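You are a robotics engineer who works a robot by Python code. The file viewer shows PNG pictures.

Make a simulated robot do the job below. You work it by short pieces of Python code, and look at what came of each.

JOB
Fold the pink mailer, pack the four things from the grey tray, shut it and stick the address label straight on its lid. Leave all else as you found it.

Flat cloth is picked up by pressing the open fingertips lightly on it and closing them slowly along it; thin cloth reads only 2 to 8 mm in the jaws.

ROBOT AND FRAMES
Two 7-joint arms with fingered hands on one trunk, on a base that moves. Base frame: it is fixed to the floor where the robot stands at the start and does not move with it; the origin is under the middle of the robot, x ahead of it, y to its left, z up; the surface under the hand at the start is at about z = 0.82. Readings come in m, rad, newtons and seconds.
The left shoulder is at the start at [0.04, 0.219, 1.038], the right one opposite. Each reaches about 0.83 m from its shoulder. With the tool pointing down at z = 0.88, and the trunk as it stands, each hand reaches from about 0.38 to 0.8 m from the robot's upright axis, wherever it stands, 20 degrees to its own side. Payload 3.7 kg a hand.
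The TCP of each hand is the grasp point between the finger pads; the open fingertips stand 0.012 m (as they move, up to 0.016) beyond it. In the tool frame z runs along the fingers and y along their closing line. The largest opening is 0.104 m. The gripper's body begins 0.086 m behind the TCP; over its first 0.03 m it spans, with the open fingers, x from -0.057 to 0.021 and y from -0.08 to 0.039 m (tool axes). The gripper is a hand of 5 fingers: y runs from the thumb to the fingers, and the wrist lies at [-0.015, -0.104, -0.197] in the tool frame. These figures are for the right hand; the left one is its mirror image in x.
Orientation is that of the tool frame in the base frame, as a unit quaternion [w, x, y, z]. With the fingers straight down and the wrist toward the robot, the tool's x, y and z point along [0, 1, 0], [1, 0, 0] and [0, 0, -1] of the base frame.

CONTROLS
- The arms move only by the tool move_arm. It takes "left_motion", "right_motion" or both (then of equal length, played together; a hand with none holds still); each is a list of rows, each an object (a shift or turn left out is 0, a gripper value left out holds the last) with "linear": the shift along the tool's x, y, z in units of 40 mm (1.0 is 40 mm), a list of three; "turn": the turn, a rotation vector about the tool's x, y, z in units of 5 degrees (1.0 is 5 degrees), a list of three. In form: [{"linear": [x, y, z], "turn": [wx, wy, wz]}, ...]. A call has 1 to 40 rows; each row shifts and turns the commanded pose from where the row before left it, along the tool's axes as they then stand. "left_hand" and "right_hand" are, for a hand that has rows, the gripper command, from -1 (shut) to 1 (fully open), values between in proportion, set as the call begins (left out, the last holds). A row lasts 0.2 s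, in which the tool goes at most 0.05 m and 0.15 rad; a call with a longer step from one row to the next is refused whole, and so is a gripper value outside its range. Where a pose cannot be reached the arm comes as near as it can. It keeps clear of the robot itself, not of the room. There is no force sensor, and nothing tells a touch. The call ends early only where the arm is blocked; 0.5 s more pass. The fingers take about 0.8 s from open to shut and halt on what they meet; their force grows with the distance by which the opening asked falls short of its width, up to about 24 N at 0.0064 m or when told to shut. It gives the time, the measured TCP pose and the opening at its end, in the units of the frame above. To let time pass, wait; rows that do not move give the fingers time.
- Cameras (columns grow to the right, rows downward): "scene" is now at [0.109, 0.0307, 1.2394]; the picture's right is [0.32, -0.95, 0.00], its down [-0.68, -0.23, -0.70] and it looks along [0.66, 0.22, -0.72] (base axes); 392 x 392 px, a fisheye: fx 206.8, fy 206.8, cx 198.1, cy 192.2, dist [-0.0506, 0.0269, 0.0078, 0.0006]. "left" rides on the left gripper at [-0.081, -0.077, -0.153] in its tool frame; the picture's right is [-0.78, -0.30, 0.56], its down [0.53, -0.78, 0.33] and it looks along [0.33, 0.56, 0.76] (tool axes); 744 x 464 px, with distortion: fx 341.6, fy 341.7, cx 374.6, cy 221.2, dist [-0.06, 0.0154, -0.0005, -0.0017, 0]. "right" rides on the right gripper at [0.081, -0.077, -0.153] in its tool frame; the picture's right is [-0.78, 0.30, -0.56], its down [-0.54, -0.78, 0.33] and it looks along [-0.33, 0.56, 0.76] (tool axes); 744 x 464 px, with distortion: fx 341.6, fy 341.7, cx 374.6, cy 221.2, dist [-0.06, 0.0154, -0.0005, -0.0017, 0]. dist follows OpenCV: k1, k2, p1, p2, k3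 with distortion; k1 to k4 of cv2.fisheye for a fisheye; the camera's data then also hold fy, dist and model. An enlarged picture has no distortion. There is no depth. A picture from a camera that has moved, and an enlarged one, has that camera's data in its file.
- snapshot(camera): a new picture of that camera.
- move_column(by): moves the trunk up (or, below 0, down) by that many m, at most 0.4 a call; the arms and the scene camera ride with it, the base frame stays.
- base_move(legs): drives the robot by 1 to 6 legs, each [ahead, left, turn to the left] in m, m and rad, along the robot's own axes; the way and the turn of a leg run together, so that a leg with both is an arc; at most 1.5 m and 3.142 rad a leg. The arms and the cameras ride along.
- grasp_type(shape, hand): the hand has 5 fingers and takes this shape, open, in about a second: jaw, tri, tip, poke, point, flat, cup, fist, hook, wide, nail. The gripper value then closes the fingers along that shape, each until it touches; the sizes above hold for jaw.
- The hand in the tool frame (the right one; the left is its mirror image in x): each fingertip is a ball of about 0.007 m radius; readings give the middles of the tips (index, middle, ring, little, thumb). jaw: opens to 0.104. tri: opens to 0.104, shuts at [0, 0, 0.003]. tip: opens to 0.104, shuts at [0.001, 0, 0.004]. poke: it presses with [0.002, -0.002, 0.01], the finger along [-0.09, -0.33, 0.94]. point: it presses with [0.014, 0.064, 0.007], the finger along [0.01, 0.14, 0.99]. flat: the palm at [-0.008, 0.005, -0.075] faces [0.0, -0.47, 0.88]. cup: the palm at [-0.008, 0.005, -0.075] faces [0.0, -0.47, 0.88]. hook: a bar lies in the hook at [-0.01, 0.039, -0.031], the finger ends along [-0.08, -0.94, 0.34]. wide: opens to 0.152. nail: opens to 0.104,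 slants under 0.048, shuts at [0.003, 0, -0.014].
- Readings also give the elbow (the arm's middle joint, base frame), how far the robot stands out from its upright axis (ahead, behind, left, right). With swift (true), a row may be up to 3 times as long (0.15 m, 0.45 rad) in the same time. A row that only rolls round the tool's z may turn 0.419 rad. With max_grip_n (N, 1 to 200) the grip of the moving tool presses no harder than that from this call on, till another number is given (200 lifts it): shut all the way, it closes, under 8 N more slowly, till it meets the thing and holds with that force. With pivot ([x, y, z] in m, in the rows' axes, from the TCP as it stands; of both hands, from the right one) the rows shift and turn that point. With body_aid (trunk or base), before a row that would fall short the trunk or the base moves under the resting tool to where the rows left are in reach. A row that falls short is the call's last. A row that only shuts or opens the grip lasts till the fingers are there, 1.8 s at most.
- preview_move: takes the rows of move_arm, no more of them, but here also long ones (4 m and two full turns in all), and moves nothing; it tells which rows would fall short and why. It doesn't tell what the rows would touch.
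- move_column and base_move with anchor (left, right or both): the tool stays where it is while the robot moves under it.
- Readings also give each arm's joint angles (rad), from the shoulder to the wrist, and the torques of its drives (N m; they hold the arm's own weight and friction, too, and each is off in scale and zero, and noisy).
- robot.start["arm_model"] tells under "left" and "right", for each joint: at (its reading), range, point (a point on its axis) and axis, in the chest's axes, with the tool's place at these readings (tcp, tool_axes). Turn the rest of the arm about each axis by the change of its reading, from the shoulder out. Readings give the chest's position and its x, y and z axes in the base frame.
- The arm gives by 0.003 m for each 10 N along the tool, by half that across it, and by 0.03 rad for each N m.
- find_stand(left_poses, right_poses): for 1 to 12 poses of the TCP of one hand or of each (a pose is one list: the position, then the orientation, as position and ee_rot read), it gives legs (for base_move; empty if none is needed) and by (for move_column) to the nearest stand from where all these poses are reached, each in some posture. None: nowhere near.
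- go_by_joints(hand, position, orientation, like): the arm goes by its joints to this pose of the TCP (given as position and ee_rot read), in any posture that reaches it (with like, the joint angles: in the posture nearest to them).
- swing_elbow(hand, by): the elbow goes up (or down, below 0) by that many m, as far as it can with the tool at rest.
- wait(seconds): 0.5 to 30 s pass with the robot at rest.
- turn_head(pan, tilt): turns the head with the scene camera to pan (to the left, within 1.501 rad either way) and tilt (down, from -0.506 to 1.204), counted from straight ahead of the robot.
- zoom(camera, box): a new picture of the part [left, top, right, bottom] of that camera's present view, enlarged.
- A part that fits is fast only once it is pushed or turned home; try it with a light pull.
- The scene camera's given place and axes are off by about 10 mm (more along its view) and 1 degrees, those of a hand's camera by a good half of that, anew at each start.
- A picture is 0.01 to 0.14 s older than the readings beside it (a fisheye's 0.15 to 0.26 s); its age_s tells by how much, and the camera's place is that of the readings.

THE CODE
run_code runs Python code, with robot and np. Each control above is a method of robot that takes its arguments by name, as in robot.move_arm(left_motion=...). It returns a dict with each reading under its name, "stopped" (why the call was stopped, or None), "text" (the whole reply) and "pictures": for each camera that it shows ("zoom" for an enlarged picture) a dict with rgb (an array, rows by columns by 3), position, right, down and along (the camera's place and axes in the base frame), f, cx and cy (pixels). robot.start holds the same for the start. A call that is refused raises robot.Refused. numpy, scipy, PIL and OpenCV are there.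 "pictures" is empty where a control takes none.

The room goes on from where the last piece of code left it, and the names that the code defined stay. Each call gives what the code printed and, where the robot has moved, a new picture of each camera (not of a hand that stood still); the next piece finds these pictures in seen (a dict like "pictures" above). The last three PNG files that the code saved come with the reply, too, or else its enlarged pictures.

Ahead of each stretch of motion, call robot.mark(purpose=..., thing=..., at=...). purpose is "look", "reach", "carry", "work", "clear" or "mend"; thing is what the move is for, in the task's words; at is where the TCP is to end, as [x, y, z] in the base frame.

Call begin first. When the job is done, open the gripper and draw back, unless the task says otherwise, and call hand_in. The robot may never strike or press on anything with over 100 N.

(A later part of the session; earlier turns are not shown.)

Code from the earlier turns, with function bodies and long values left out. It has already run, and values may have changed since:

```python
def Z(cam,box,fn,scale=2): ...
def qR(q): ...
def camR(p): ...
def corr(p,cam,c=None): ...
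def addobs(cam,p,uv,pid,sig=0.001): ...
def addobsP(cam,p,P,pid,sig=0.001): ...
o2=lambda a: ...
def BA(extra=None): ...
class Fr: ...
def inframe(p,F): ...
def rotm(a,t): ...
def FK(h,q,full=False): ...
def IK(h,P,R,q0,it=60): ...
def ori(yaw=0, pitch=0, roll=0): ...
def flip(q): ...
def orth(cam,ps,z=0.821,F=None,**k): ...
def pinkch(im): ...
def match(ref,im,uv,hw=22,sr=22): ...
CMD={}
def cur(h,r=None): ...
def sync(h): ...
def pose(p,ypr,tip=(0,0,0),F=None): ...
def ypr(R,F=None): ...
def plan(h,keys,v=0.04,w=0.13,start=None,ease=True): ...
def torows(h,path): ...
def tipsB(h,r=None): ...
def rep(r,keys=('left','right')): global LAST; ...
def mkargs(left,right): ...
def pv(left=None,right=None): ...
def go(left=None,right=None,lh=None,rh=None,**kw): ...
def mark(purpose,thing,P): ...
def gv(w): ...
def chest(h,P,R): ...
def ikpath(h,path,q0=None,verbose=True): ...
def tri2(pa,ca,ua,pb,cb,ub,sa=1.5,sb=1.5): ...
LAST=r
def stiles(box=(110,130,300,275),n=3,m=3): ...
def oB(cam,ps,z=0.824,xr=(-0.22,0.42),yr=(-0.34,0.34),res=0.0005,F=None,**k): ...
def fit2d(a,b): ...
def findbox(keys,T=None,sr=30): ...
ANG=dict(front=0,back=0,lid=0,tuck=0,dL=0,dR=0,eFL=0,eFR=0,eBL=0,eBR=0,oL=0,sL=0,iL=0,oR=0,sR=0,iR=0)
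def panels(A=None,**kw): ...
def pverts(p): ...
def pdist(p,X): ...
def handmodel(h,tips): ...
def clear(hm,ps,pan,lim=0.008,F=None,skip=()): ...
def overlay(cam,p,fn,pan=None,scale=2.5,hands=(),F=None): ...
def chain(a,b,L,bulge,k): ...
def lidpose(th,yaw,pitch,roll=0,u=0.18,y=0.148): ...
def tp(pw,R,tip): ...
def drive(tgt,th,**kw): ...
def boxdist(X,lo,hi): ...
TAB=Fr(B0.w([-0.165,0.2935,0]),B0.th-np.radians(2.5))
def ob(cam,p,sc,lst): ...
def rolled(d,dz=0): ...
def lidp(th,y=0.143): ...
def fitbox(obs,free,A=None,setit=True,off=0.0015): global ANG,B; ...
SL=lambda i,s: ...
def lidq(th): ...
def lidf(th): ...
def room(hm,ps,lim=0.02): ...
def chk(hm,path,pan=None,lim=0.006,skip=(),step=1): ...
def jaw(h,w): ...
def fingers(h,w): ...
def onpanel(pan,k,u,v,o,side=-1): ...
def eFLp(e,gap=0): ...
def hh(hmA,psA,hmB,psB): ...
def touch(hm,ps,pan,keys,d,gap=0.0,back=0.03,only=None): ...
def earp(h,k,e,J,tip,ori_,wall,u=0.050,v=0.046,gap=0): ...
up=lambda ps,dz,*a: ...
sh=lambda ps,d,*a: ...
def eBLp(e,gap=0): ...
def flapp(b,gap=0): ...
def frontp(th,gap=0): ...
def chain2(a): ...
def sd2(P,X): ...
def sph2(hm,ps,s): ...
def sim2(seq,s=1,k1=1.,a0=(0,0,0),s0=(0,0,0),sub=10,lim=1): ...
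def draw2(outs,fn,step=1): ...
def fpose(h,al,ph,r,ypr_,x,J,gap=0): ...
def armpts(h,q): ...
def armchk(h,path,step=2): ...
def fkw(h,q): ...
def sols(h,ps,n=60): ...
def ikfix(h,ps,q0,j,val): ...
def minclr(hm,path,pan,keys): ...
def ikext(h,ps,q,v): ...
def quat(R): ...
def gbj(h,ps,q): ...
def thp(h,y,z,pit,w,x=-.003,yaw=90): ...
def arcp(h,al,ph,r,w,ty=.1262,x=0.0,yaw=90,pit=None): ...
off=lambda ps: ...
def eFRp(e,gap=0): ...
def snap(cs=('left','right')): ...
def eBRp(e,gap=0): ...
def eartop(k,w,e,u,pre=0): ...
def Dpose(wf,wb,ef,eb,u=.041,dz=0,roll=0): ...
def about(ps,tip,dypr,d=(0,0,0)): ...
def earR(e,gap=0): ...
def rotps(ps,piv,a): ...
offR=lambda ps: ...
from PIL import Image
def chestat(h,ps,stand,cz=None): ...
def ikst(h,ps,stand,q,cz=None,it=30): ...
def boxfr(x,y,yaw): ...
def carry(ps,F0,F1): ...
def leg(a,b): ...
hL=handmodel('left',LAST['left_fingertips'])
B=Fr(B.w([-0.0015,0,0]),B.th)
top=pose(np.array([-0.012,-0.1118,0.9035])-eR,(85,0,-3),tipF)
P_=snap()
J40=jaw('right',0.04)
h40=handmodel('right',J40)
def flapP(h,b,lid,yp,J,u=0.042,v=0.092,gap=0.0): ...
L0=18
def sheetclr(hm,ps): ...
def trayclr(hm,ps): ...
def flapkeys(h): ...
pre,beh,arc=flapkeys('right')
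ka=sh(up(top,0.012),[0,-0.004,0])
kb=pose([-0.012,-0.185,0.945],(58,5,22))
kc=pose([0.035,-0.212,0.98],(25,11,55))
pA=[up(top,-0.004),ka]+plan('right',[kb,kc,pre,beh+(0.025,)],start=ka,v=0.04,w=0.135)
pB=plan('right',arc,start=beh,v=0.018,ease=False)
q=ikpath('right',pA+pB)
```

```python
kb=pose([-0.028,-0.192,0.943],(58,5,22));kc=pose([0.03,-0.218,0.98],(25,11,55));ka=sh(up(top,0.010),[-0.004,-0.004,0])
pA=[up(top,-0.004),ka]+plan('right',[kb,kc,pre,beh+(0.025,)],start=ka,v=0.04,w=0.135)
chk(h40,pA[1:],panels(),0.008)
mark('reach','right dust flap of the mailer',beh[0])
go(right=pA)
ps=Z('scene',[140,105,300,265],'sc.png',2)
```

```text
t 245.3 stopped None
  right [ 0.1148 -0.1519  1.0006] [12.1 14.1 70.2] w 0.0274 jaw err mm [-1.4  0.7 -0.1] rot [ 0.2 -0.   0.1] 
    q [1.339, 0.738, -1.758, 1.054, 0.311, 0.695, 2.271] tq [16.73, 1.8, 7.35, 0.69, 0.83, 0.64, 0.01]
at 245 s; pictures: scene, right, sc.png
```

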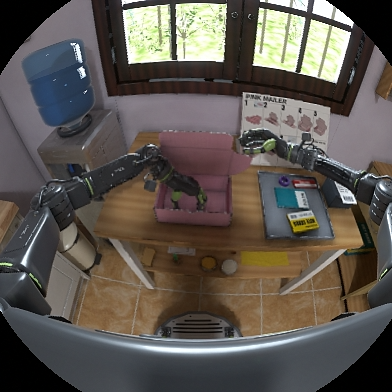

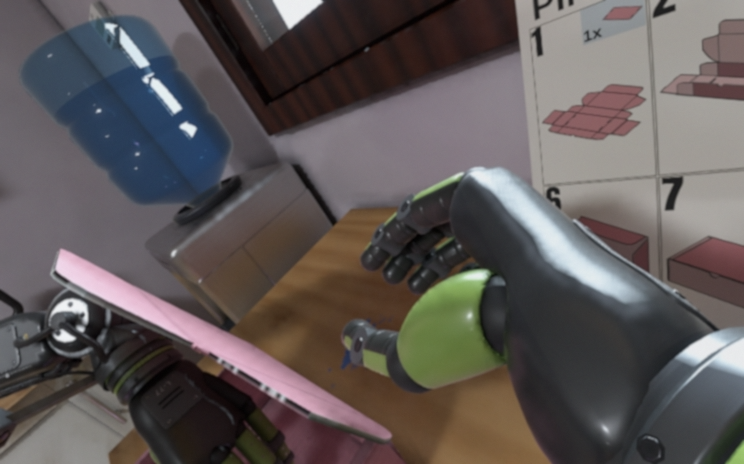

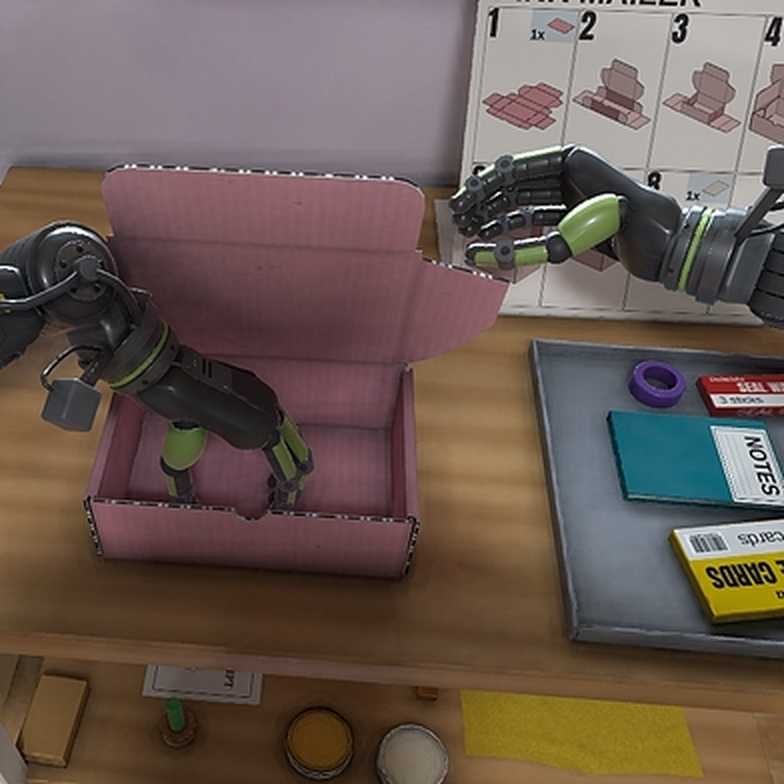

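```python
pTray=Z('scene',[255,160,345,250],'tray.png',2.5)
pLab=Z('scene',[315,160,375,220],'lab.png',2)
mark('work','right dust flap of the mailer',pB[-1][0])
go(right=pB,rh=gv(0.04))
print(tipsB('right'))
ps=Z('scene',[140,105,300,265],'sc.png',2)
```

```text
t 247.0 stopped None
  right [ 0.0488 -0.1145  0.9879] [ 0.3 14.3 69.4] w 0.0384 jaw err mm [ 3.2 -5.3  2.6] rot [-0.6 -0.3  0.1] 
    q [0.949, 0.911, -1.299, 1.648, 0.504, 0.094, 1.819] tq [10.61, -2.26, 4.37, 6.96, 0.08, 1.97, 0.03]
[[ 0.074  -0.1088  0.9985]
 [ 0.0774 -0.1143  0.9832]
 [ 0.0832 -0.1246  0.9695]
 [ 0.086  -0.1408  0.961 ]
 [ 0.026  -0.1127  0.9807]]
at 247 s; pictures: scene, right, tray.png, lab.png, sc.png
```

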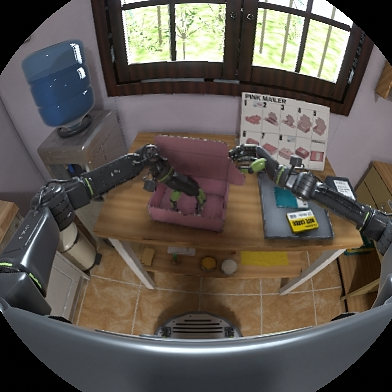

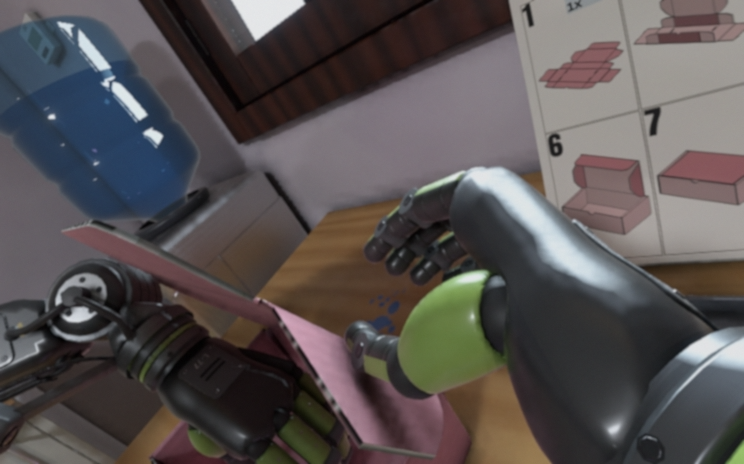

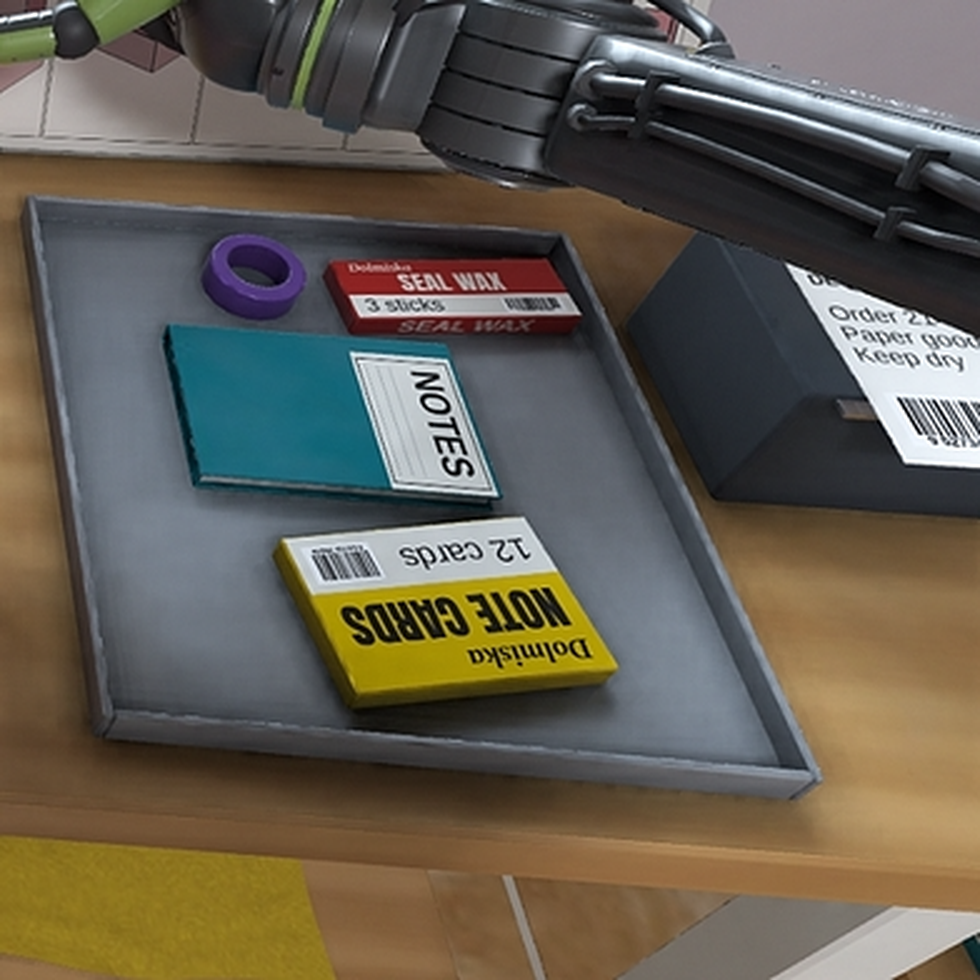

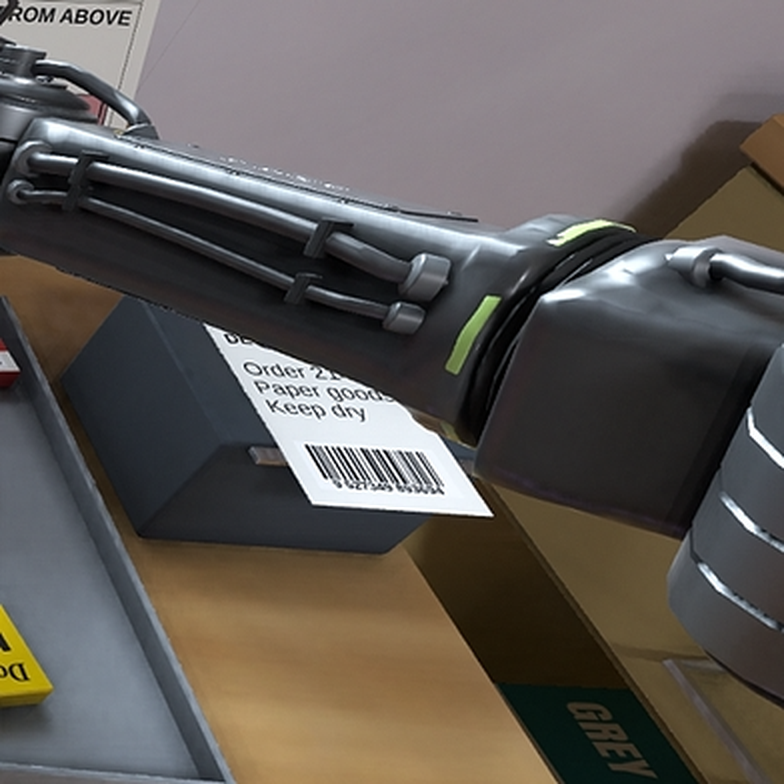

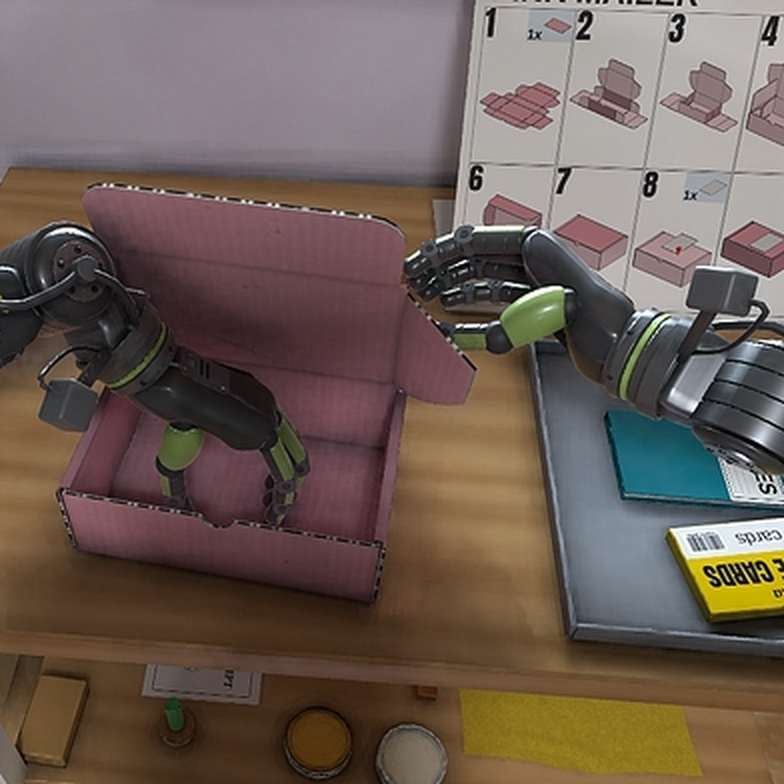

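```python
P_=snap()
Image.fromarray(P_['left']['rgb']).resize((1488,928),Image.LANCZOS).save('l2.png')
pz=Z('right',[40,190,500,464],'r2.png',2)
r=robot.wait(seconds=0.5) if False else None
```

```text
at 247 s; pictures: l2.png, r2.png
```

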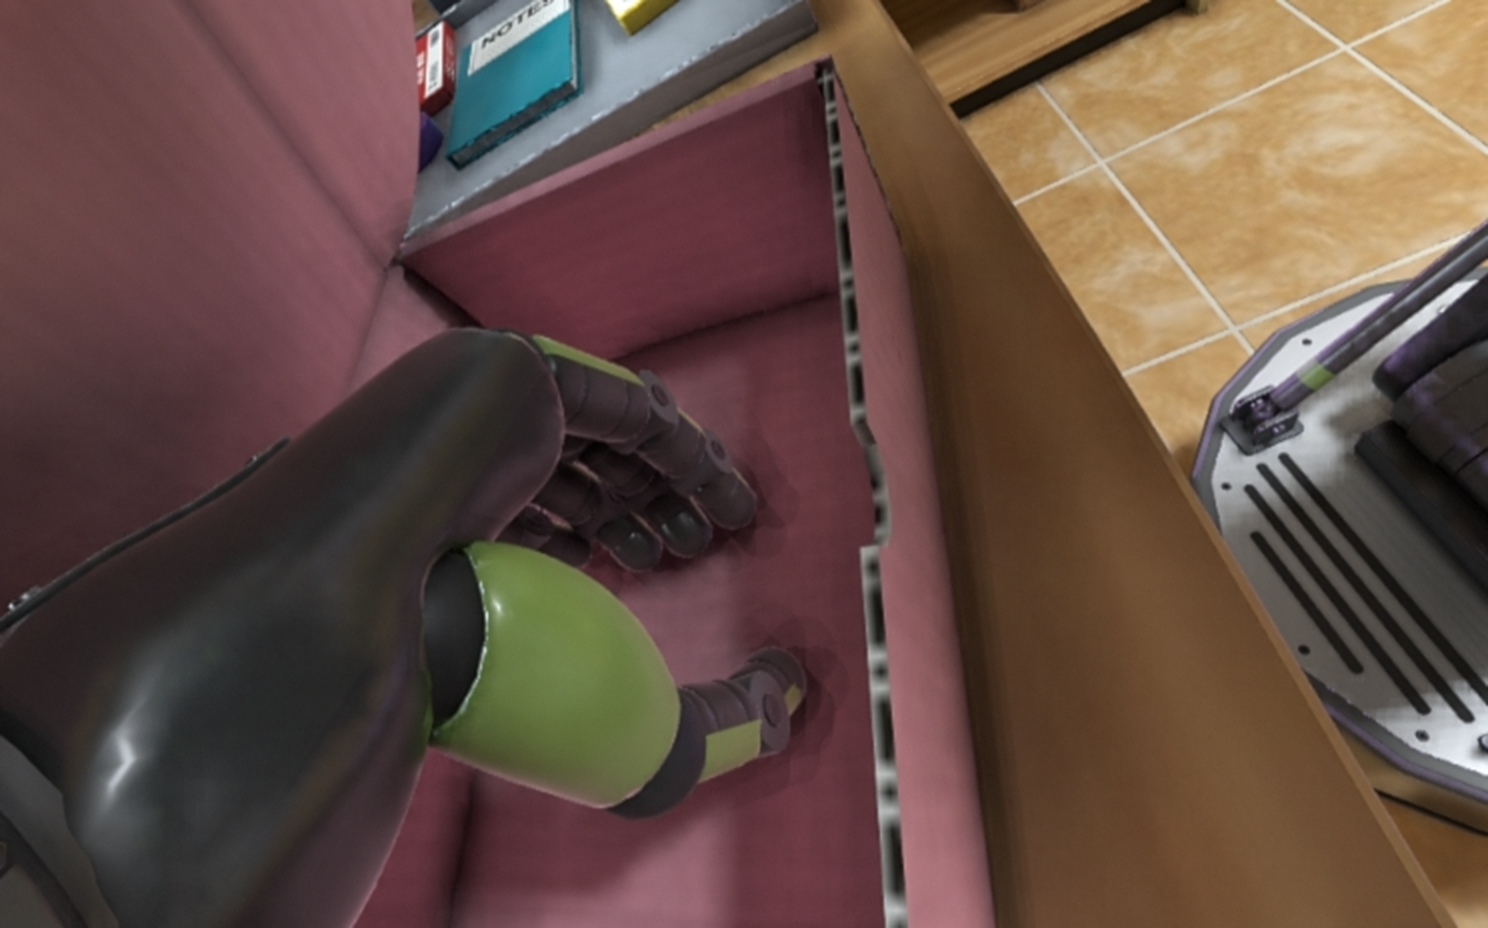

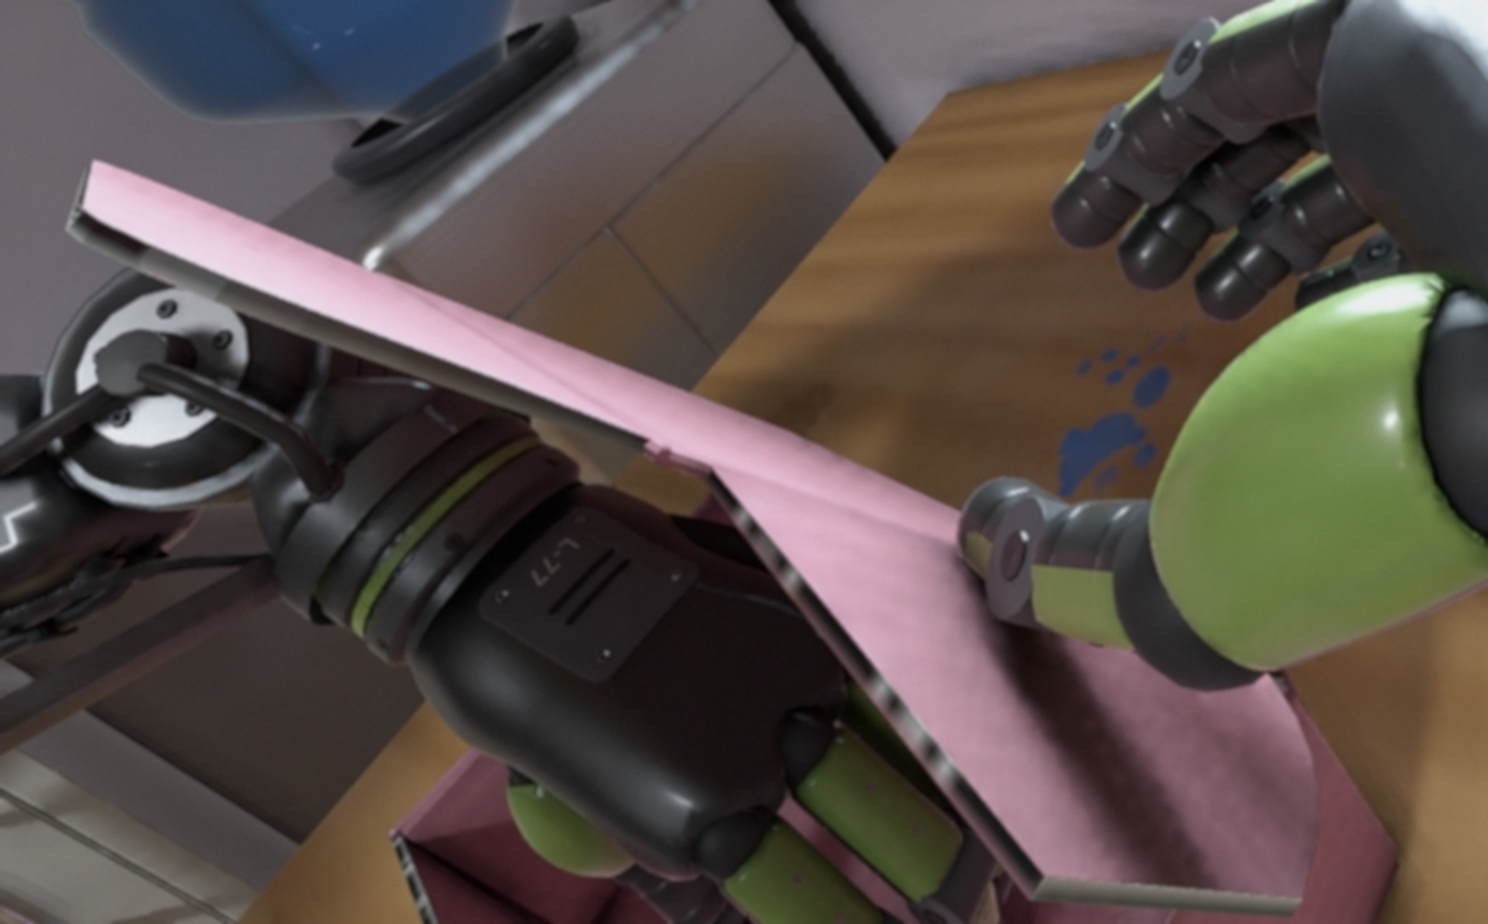

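```python
B_prev=B
fitbox(ob('left',P_['left'],2,[((826,66),'front',(.072,-.113,0)),((392,264),'back',(.072,-.108,0))])
 +ob('right',pz,2,[((1038,888),'dR',(.063,.115,0)),((1300,908),'dR',(.063,.063,0)),((712,474),'dR',(0,.137,0)),((650,452),'lid',(.143,-.105,0)),((396,835),'front',(.072,.113,0)),((1396,856),'floor',(.075,-.118,-.0015))])
 +ob('scene',ps,2,[((60,490),'front',(.072,.113,0)),((384,545),'front',(.072,-.113,0)),((475,370),'dR',(.063,.115,0)),((465,402),'dR',(.063,.063,0))]),['x','y','th','lid','dR'])
print(TAB.l(B.w([0,0,0])),np.degrees(B.th-TAB.th))
pan=panels();T=tipsB('right');p=pan['dR'];print('thumb on flap u,v,n',np.round([(T[4]-p[0])@p[i] for i in(1,2,3)],4))
print(clear(handmodel('right',LAST['right_fingertips']),cur('right'),pan,0.01));print(clear(handmodel('left',LAST['left_fingertips']),cur('left'),pan,0.01))
rep(LAST);print(tipsB('left'))
```

```text
{'x': -10.7, 'y': 12.1, 'th': -10.8, 'lid': 24.9, 'dR': 20.5} res [ 1.6  4.3  0.8  0.9  0.7  2.7  6.7  1.7  4.2 13.6  7.5  7.3]
[ 0.1332 -0.3194  0.    ] -10.752242968096674
thumb on flap u,v,n [ 0.0047  0.0869 -0.018 ]
thumbM/dR:6 thumb/dR:8
wrist/lid:-19 wrist/dL:-18 wrist/tuck:-18 ring/floor:1 thumb/floor:2 middle/floor:2 index/floor:4
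t 247.0 stopped None
  left [-0.0211 -0.0003  0.8365] [-72.4   1.3 -10.1] w 0.0508 jaw err mm [-1.1  1.9  8.2] rot [-0.2 -0.5  0.2] 
    q [1.154, 0.396, -1.405, 1.133, -1.267, 1.096, 2.19] tq [11.25, -1.9, 2.52, 1.34, -0.71, -0.97, -0.33]
  right [ 0.0822 -0.1132  0.9879] [11.1 14.3 69.4] w 0.0384 jaw err mm [ 4.2 -4.6  2.6] rot [-0.5 -0.4  0.1] 
    q [0.949, 0.911, -1.299, 1.648, 0.504, 0.094, 1.819] tq [10.61, -2.26, 4.37, 6.96, 0.08, 1.97, 0.03]
[[-0.0183 -0.03    0.8346]
 [-0.0034 -0.0259  0.8329]
 [ 0.0155 -0.0226  0.8319]
 [ 0.0313 -0.0201  0.8433]
 [-0.0326  0.0352  0.8326]]
at 247 s; pictures: none, as the robot has not moved
```

```python
OB=ob('left',P_['left'],2,[((826,66),'front',(.072,-.113,0)),((392,264),'back',(.072,-.108,0))])\
 +ob('right',pz,2,[((1038,888),'dR',(.063,.115,0)),((1300,908),'dR',(.063,.063,0)),((712,474),'dR',(0,.137,0)),((650,452),'lid',(.143,-.105,0)),((396,835),'front',(.072,.113,0)),((1396,856),'floor',(.075,-.118,-.0015))])\
 +ob('scene',ps,2,[((60,490),'front',(.072,.113,0)),((384,545),'front',(.072,-.113,0)),((76,547),'front',(0,.115,-.0015)),((373,600),'front',(0,-.115,-.0015)),((475,370),'dR',(.063,.115,0)),((465,402),'dR',(.063,.063,0))])
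fitbox(OB,['x','y','th','lid','dR','rx','ry','z'],setit=False)
fitbox(OB,['x','y','th','lid','dR','back'],setit=False)
fitbox(OB,['x','y','th','lid','dR','back','rx','ry','z'],setit=False)
overlay('right',pz,'ovr.png',scale=1.6);overlay('scene',ps,'ovs.png',scale=2.4);overlay('left',P_['left'],'ovl.png',scale=1.6)
```

```text
{'x': -0.9, 'y': -3.9, 'th': 1.0, 'lid': 27.7, 'dR': 23.1, 'rx': -1.3, 'ry': 1.6, 'z': 0.7} res [8.6 6.1 1.5 1.7 1.1 2.4 8.6 3.7 1.5 7.3 0.7 6.4 6.5 6.7]
{'x': 2.6, 'y': -2.0, 'th': 2.2, 'lid': 14.4, 'dR': 21.1, 'back': 95.8} res [8.5 2.8 1.  1.  1.2 2.1 9.7 6.9 1.  6.1 1.1 4.3 8.6 8.1]
{'x': 1.1, 'y': -3.1, 'th': 2.2, 'lid': 16.9, 'dR': 21.5, 'back': 95.3, 'rx': -0.7, 'ry': 1.6, 'z': 0.9} res [11.   2.8  1.4  1.5  1.9  1.5  9.1  5.7  2.   4.6  0.6  3.2  7.6  7.5]
at 247 s; pictures: ovr.png, ovs.png, ovl.png
```

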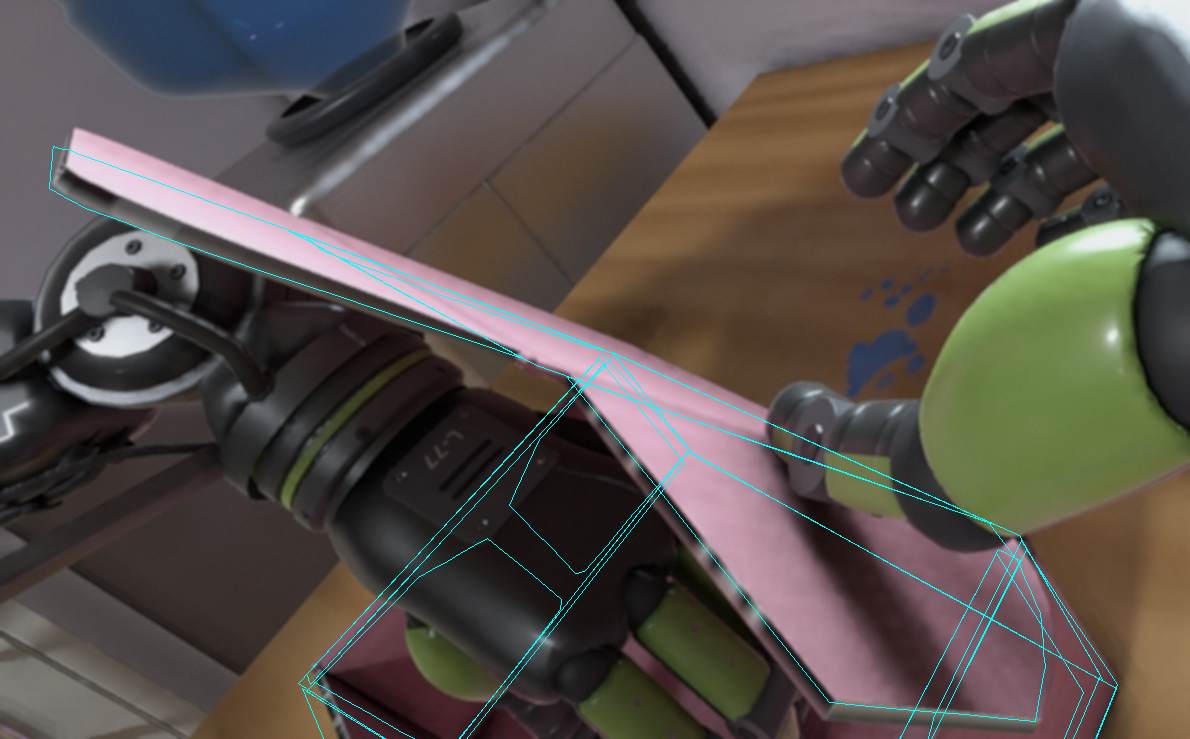

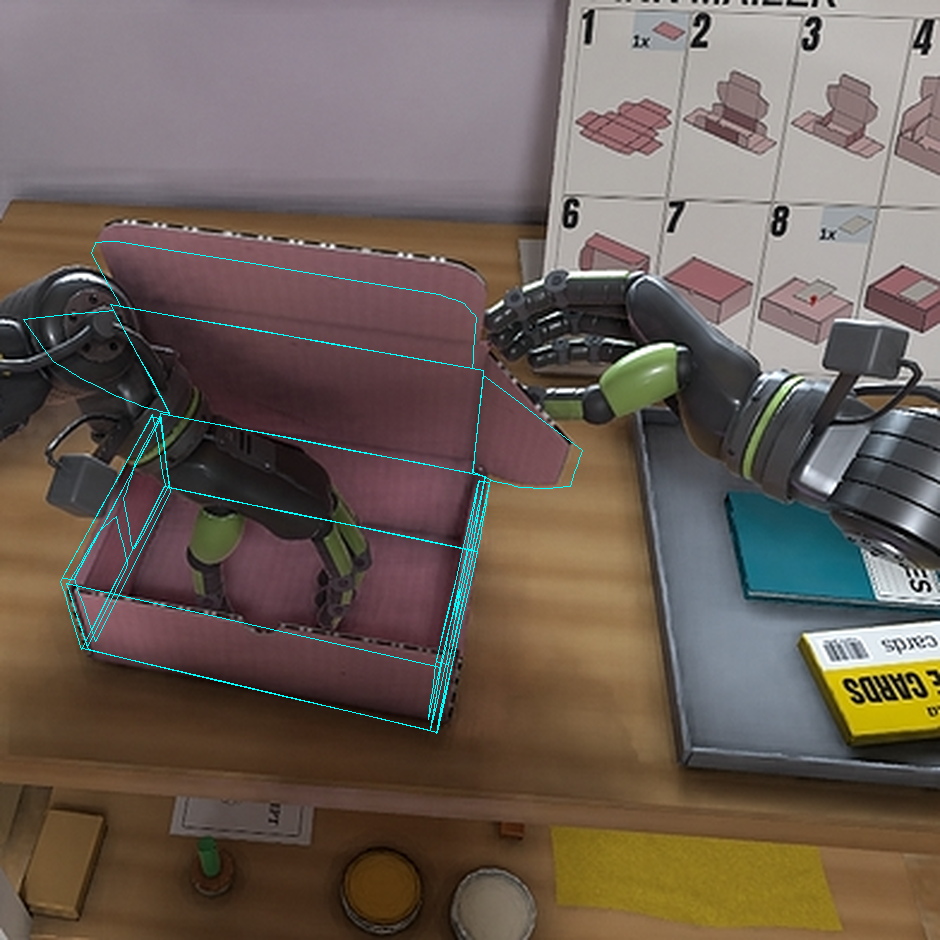

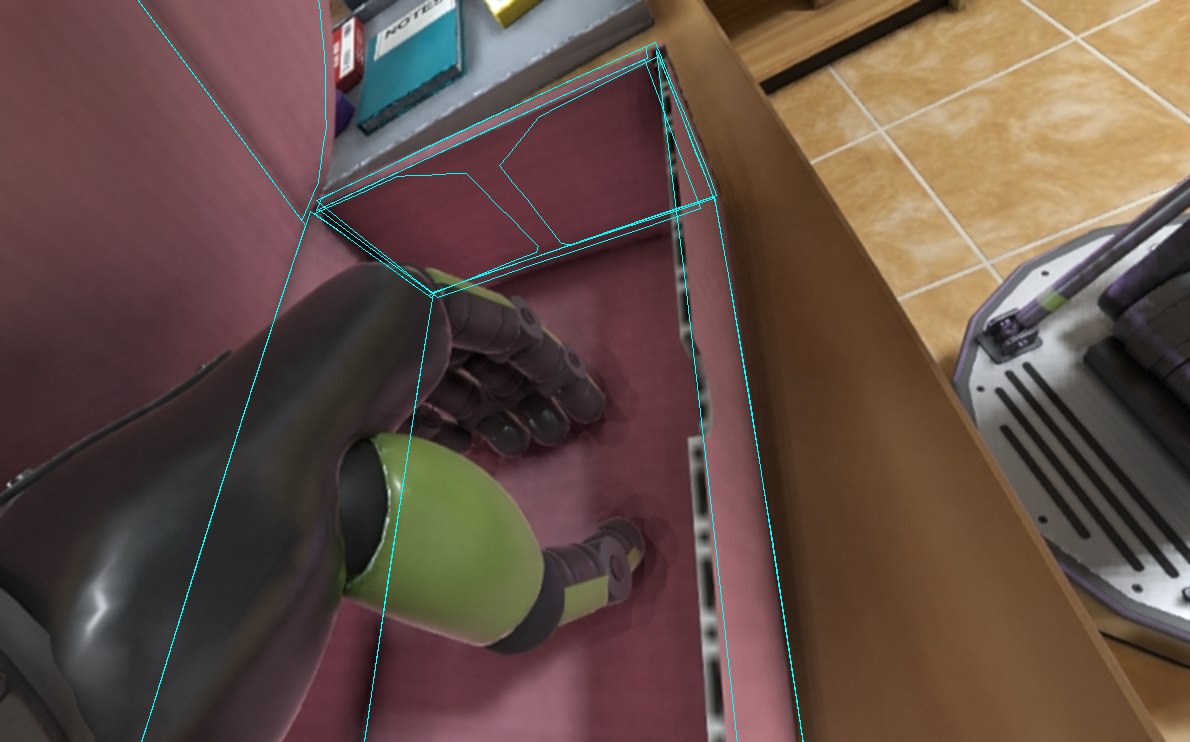

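```python
OBb=ob('left',P_['left'],2,[((826,66),'front',(.072,-.113,0)),((392,264),'back',(.072,-.108,0))])+ob('right',pz,2,[((396,835),'front',(.072,.113,0)),((1396,856),'floor',(.075,-.118,-.0015))])+ob('scene',ps,2,[((60,490),'front',(.072,.113,0)),((384,545),'front',(.072,-.113,0)),((76,547),'front',(0,.115,-.0015)),((373,600),'front',(0,-.115,-.0015))])
fitbox(OBb,['x','y','th','rx','ry','z','back'],setit=False)
fitbox(OBb,['x','y','th'])
print(TAB.l(B.w([0,0,0])),np.degrees(B.th-TAB.th))
ANG['lid']=17;ANG['dR']=2
def edgeP(h,b,lid,yp,J,u=0.044,v=0.092,gap=0.0,b1=52):
    k='d'+h[0].upper();hm=handmodel(h,J)
    if b>=b1: return flapP(h,b,lid,yp,J,u,v,gap)
    e=lambda bb:onpanel(panels(**{'lid':lid,k:bb}),k,.063,v,.0015);pan=panels(**{'lid':lid,k:b})
    return sh(flapP(h,b1,lid,yp,J,u,v),e(b)-e(b1)-gap*pan[k][3])
for b in(0,15,30,45,52,70,90,110):
    k=edgeP('right',b,17,(-15,14,70),J40);print(b,np.round(B.l(k[0]),3),clear(h40,k,panels(lid=17,dR=b),0.008))
rep(LAST)
```

```text
{'x': 1.0, 'y': -3.4, 'th': 2.1, 'rx': -0.8, 'ry': 1.1, 'z': 2.1, 'back': 96.9} res [10.9  0.4  9.6  5.7  1.7  4.7  0.6  3. ]
{'x': 0.2, 'y': -3.7, 'th': 0.9} res [4.5 3.9 9.7 4.5 1.  9.3 1.1 8.5]
[ 0.1327 -0.3231  0.    ] -9.810062769062647
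0 [ 0.101 -0.172  0.997] thumbM/dR:-1 thumb/dR:2
15 [ 0.085 -0.17   0.993] thumbM/dR:-1 thumb/dR:2
30 [ 0.07  -0.164  0.989] thumbM/dR:-0 thumb/dR:2
45 [ 0.057 -0.155  0.986] thumbM/dR:-0 thumb/dR:2
52 [ 0.052 -0.149  0.985] thumbM/dR:-0 thumb/dR:0
70 [ 0.043 -0.138  0.982] thumb/dR:0 thumbM/dR:6
90 [ 0.038 -0.124  0.981] thumb/dR:-0
110 [ 0.038 -0.108  0.981] thumb/dR:0 index/lid:2 index/dR:2 middle/lid:4 middle/dR:4
t 247.0 stopped None
  left [-0.0212  0.0038  0.8365] [-73.3   1.3 -10.1] w 0.0508 jaw err mm [-1.   1.9  8.2] rot [-0.2 -0.5  0.2] 
    q [1.154, 0.396, -1.405, 1.133, -1.267, 1.096, 2.19] tq [11.25, -1.9, 2.52, 1.34, -0.71, -0.97, -0.33]
  right [ 0.0803 -0.1108  0.9879] [10.2 14.3 69.4] w 0.0384 jaw err mm [ 4.1 -4.7  2.6] rot [-0.5 -0.4  0.1] 
    q [0.949, 0.911, -1.299, 1.648, 0.504, 0.094, 1.819] tq [10.61, -2.26, 4.37, 6.96, 0.08, 1.97, 0.03]
at 247 s; pictures: none, as the robot has not moved
```

```python
ps2=Z('scene',[140,105,300,265],'sc.png',2)
fitbox(OBb[:4],['x','y','th'],setit=False)
fitbox(OBb[:4]+OB[2:6],['x','y','th','lid','dR'],setit=False)
fitbox(OBb[:4]+OB[2:6],['x','y','th','lid','dR','back'],setit=False)
fitbox(OBb[4:],['x','y','th'],setit=False)
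print(np.abs(ps2['rgb'].astype(int)-ps['rgb']).mean(),ps2['position'],ps['position'])
print(B.l(P_['left']['position']),B.l(cur('left')[0]+cur('left')[1]@np.array([-.081,-.077,-.153])))
```

```text
{'x': 2.3, 'y': 4.1, 'th': -2.8} res [0.5 2.1 0.2 3.6]
{'x': 2.2, 'y': 4.1, 'th': -2.8, 'lid': 24.6, 'dR': 18.2} res [0.5 2.  0.2 3.7 0.5 0.2 0.9 2.5]
{'x': 2.6, 'y': 3.9, 'th': -2.6, 'lid': 21.9, 'dR': 17.4, 'back': 89.1} res [0.8 1.  0.3 3.5 1.  0.4 1.5 1.9]
{'x': 4.2, 'y': 2.1, 'th': 2.8} res [2.  3.1 0.7 0.5]
7.659126405664306 [0.0017 0.2098 1.3955] [0.0007 0.2092 1.3956]
[-0.0954  0.0643  0.9965] [-0.0951  0.0659  0.9995]
at 247 s; pictures: sc.png
```

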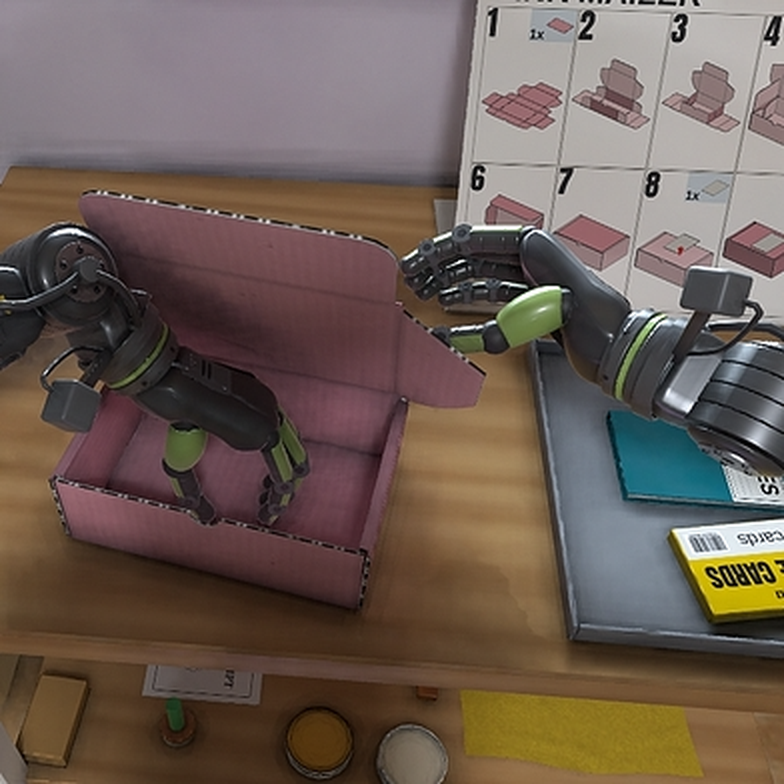

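```python
fitbox(OBb[:4]+OB[2:6]+ob('scene',ps2,2,[((54,478),'front',(.072,.113,0)),((365,553),'front',(.072,-.113,0)),((482,376),'dR',(.063,.115,0))]),['x','y','th','lid','dR'])
print(TAB.l(B.w([0,0,0])),np.degrees(B.th-TAB.th))
hLn=handmodel('left',LAST['left_fingertips'])
print([clear(hLn,cur('left'),panels(lid=a),0.008,skip=('floor',)) for a in(16,20,24)])
YP=(-14,14,70)
e0=edgeP('right',2,19,YP,J40,gap=0.008)
mid=sh(about(CMD['right'],J40[4],[-12,0,0]),[0.016,-0.022,0.004])
pM=plan('right',[mid,e0],v=0.025,w=0.12)
for k in pM: print(np.round(B.l(k[0]),3),np.round(ypr(k[1])),clear(h40,k,panels(lid=19,dR=2),0.01))
ikpath('right',pM)
```

```text
{'x': 2.8, 'y': 4.7, 'th': -2.5, 'lid': 25.1, 'dR': 19.1} res [1.4 3.4 0.2 2.6 0.9 0.8 0.9 2.5 1.2 2.7 2.4]
[ 0.1363 -0.3189  0.    ] -12.360000826792923
['wrist/dL:7 wrist/lid:7', 'wrist/lid:-3 wrist/dL:-2 wrist/tuck:-2', 'wrist/lid:-12 wrist/tuck:-12 wrist/dL:-11']
[ 0.083 -0.115  0.986] [ 9. 14. 70.] thumbP/dR:-12 thumbM/dR:-11 thumb/dR:-9 thumb/lid:3
[ 0.092 -0.13   0.988] [ 3. 14. 70.] thumbM/dR:-7 thumb/dR:-5 thumbP/dR:-4
[ 0.098 -0.146  0.992] [-4. 14. 70.] thumbM/dR:-2 thumb/dR:0 thumbP/dR:7
[ 0.102 -0.163  0.996] [-11.  14.  70.] thumbM/dR:2 thumb/dR:5
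[ 0.103 -0.172  0.998] [-14.  14.  70.] thumbM/dR:6 thumb/dR:9
right 0.84(j4) 0.77(j4) 0.70(j4) 0.63(j4) 0.60(j4)
at 247 s; pictures: none, as the robot has not moved
```

```python
mid=sh(about(CMD['right'],J40[4],[-8,0,0]),[0.026,-0.02,0.006])
pM=plan('right',[mid,e0],v=0.025,w=0.12)
mark('mend','right dust flap of the mailer',e0[0])
Lq=[CMD['left'],CMD['left'],up(CMD['left'],-0.004),up(CMD['left'],-0.008)]
go(left=Lq,right=pM)
```

```text
t 249.9 stopped None
  left [-0.0231 -0.0059  0.836 ] [-70.9   1.4  -9.7] w 0.0453 jaw err mm [-0.3 -2.  15.7] rot [-0.1 -0.8  0.1] 
    q [1.154, 0.384, -1.407, 1.119, -1.271, 1.093, 2.185] tq [5.35, 2.13, -0.98, -0.64, -1.68, -0.58, -0.48]
  right [ 0.1039 -0.1716  0.9978] [-14.   14.   69.8] w 0.0386 jaw err mm [ 0.6  0.3 -0.3] rot [-0.2  0.1 -0.1] 
    q [0.3, 0.703, -0.457, 1.922, 0.14, -0.454, 1.787] tq [10.53, 5.5, 5.75, 5.12, -0.08, 1.19, 0.06]
at 250 s; pictures: scene, right, left
```

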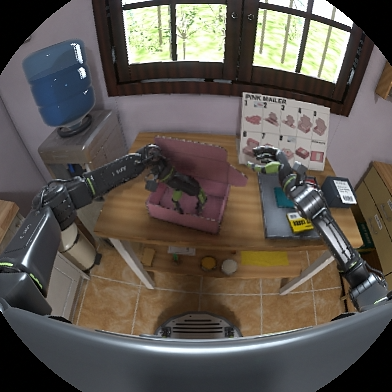

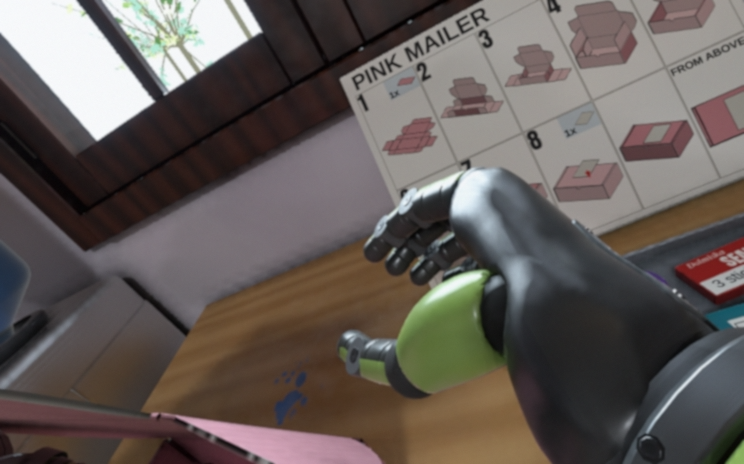

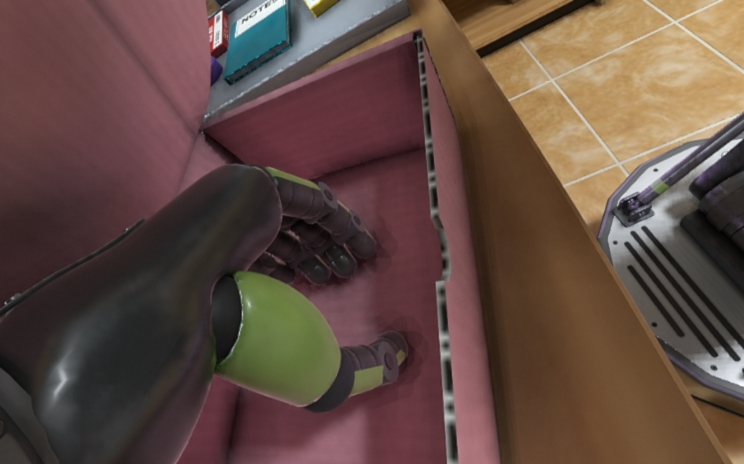

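```python
P_=snap();ps=Z('scene',[140,105,300,265],'sc.png',2)
Image.fromarray(P_['left']['rgb']).resize((1488,928),Image.LANCZOS).save('l2.png')
pz=Z('right',[40,190,500,464],'r2.png',2)
print(tipsB('left'))
```

```text
[[-0.0192 -0.0376  0.8346]
 [-0.0047 -0.0288  0.8313]
 [ 0.0116 -0.0254  0.8314]
 [ 0.0298 -0.0244  0.8431]
 [-0.0334  0.0183  0.8342]]
at 250 s; pictures: sc.png, l2.png, r2.png
```

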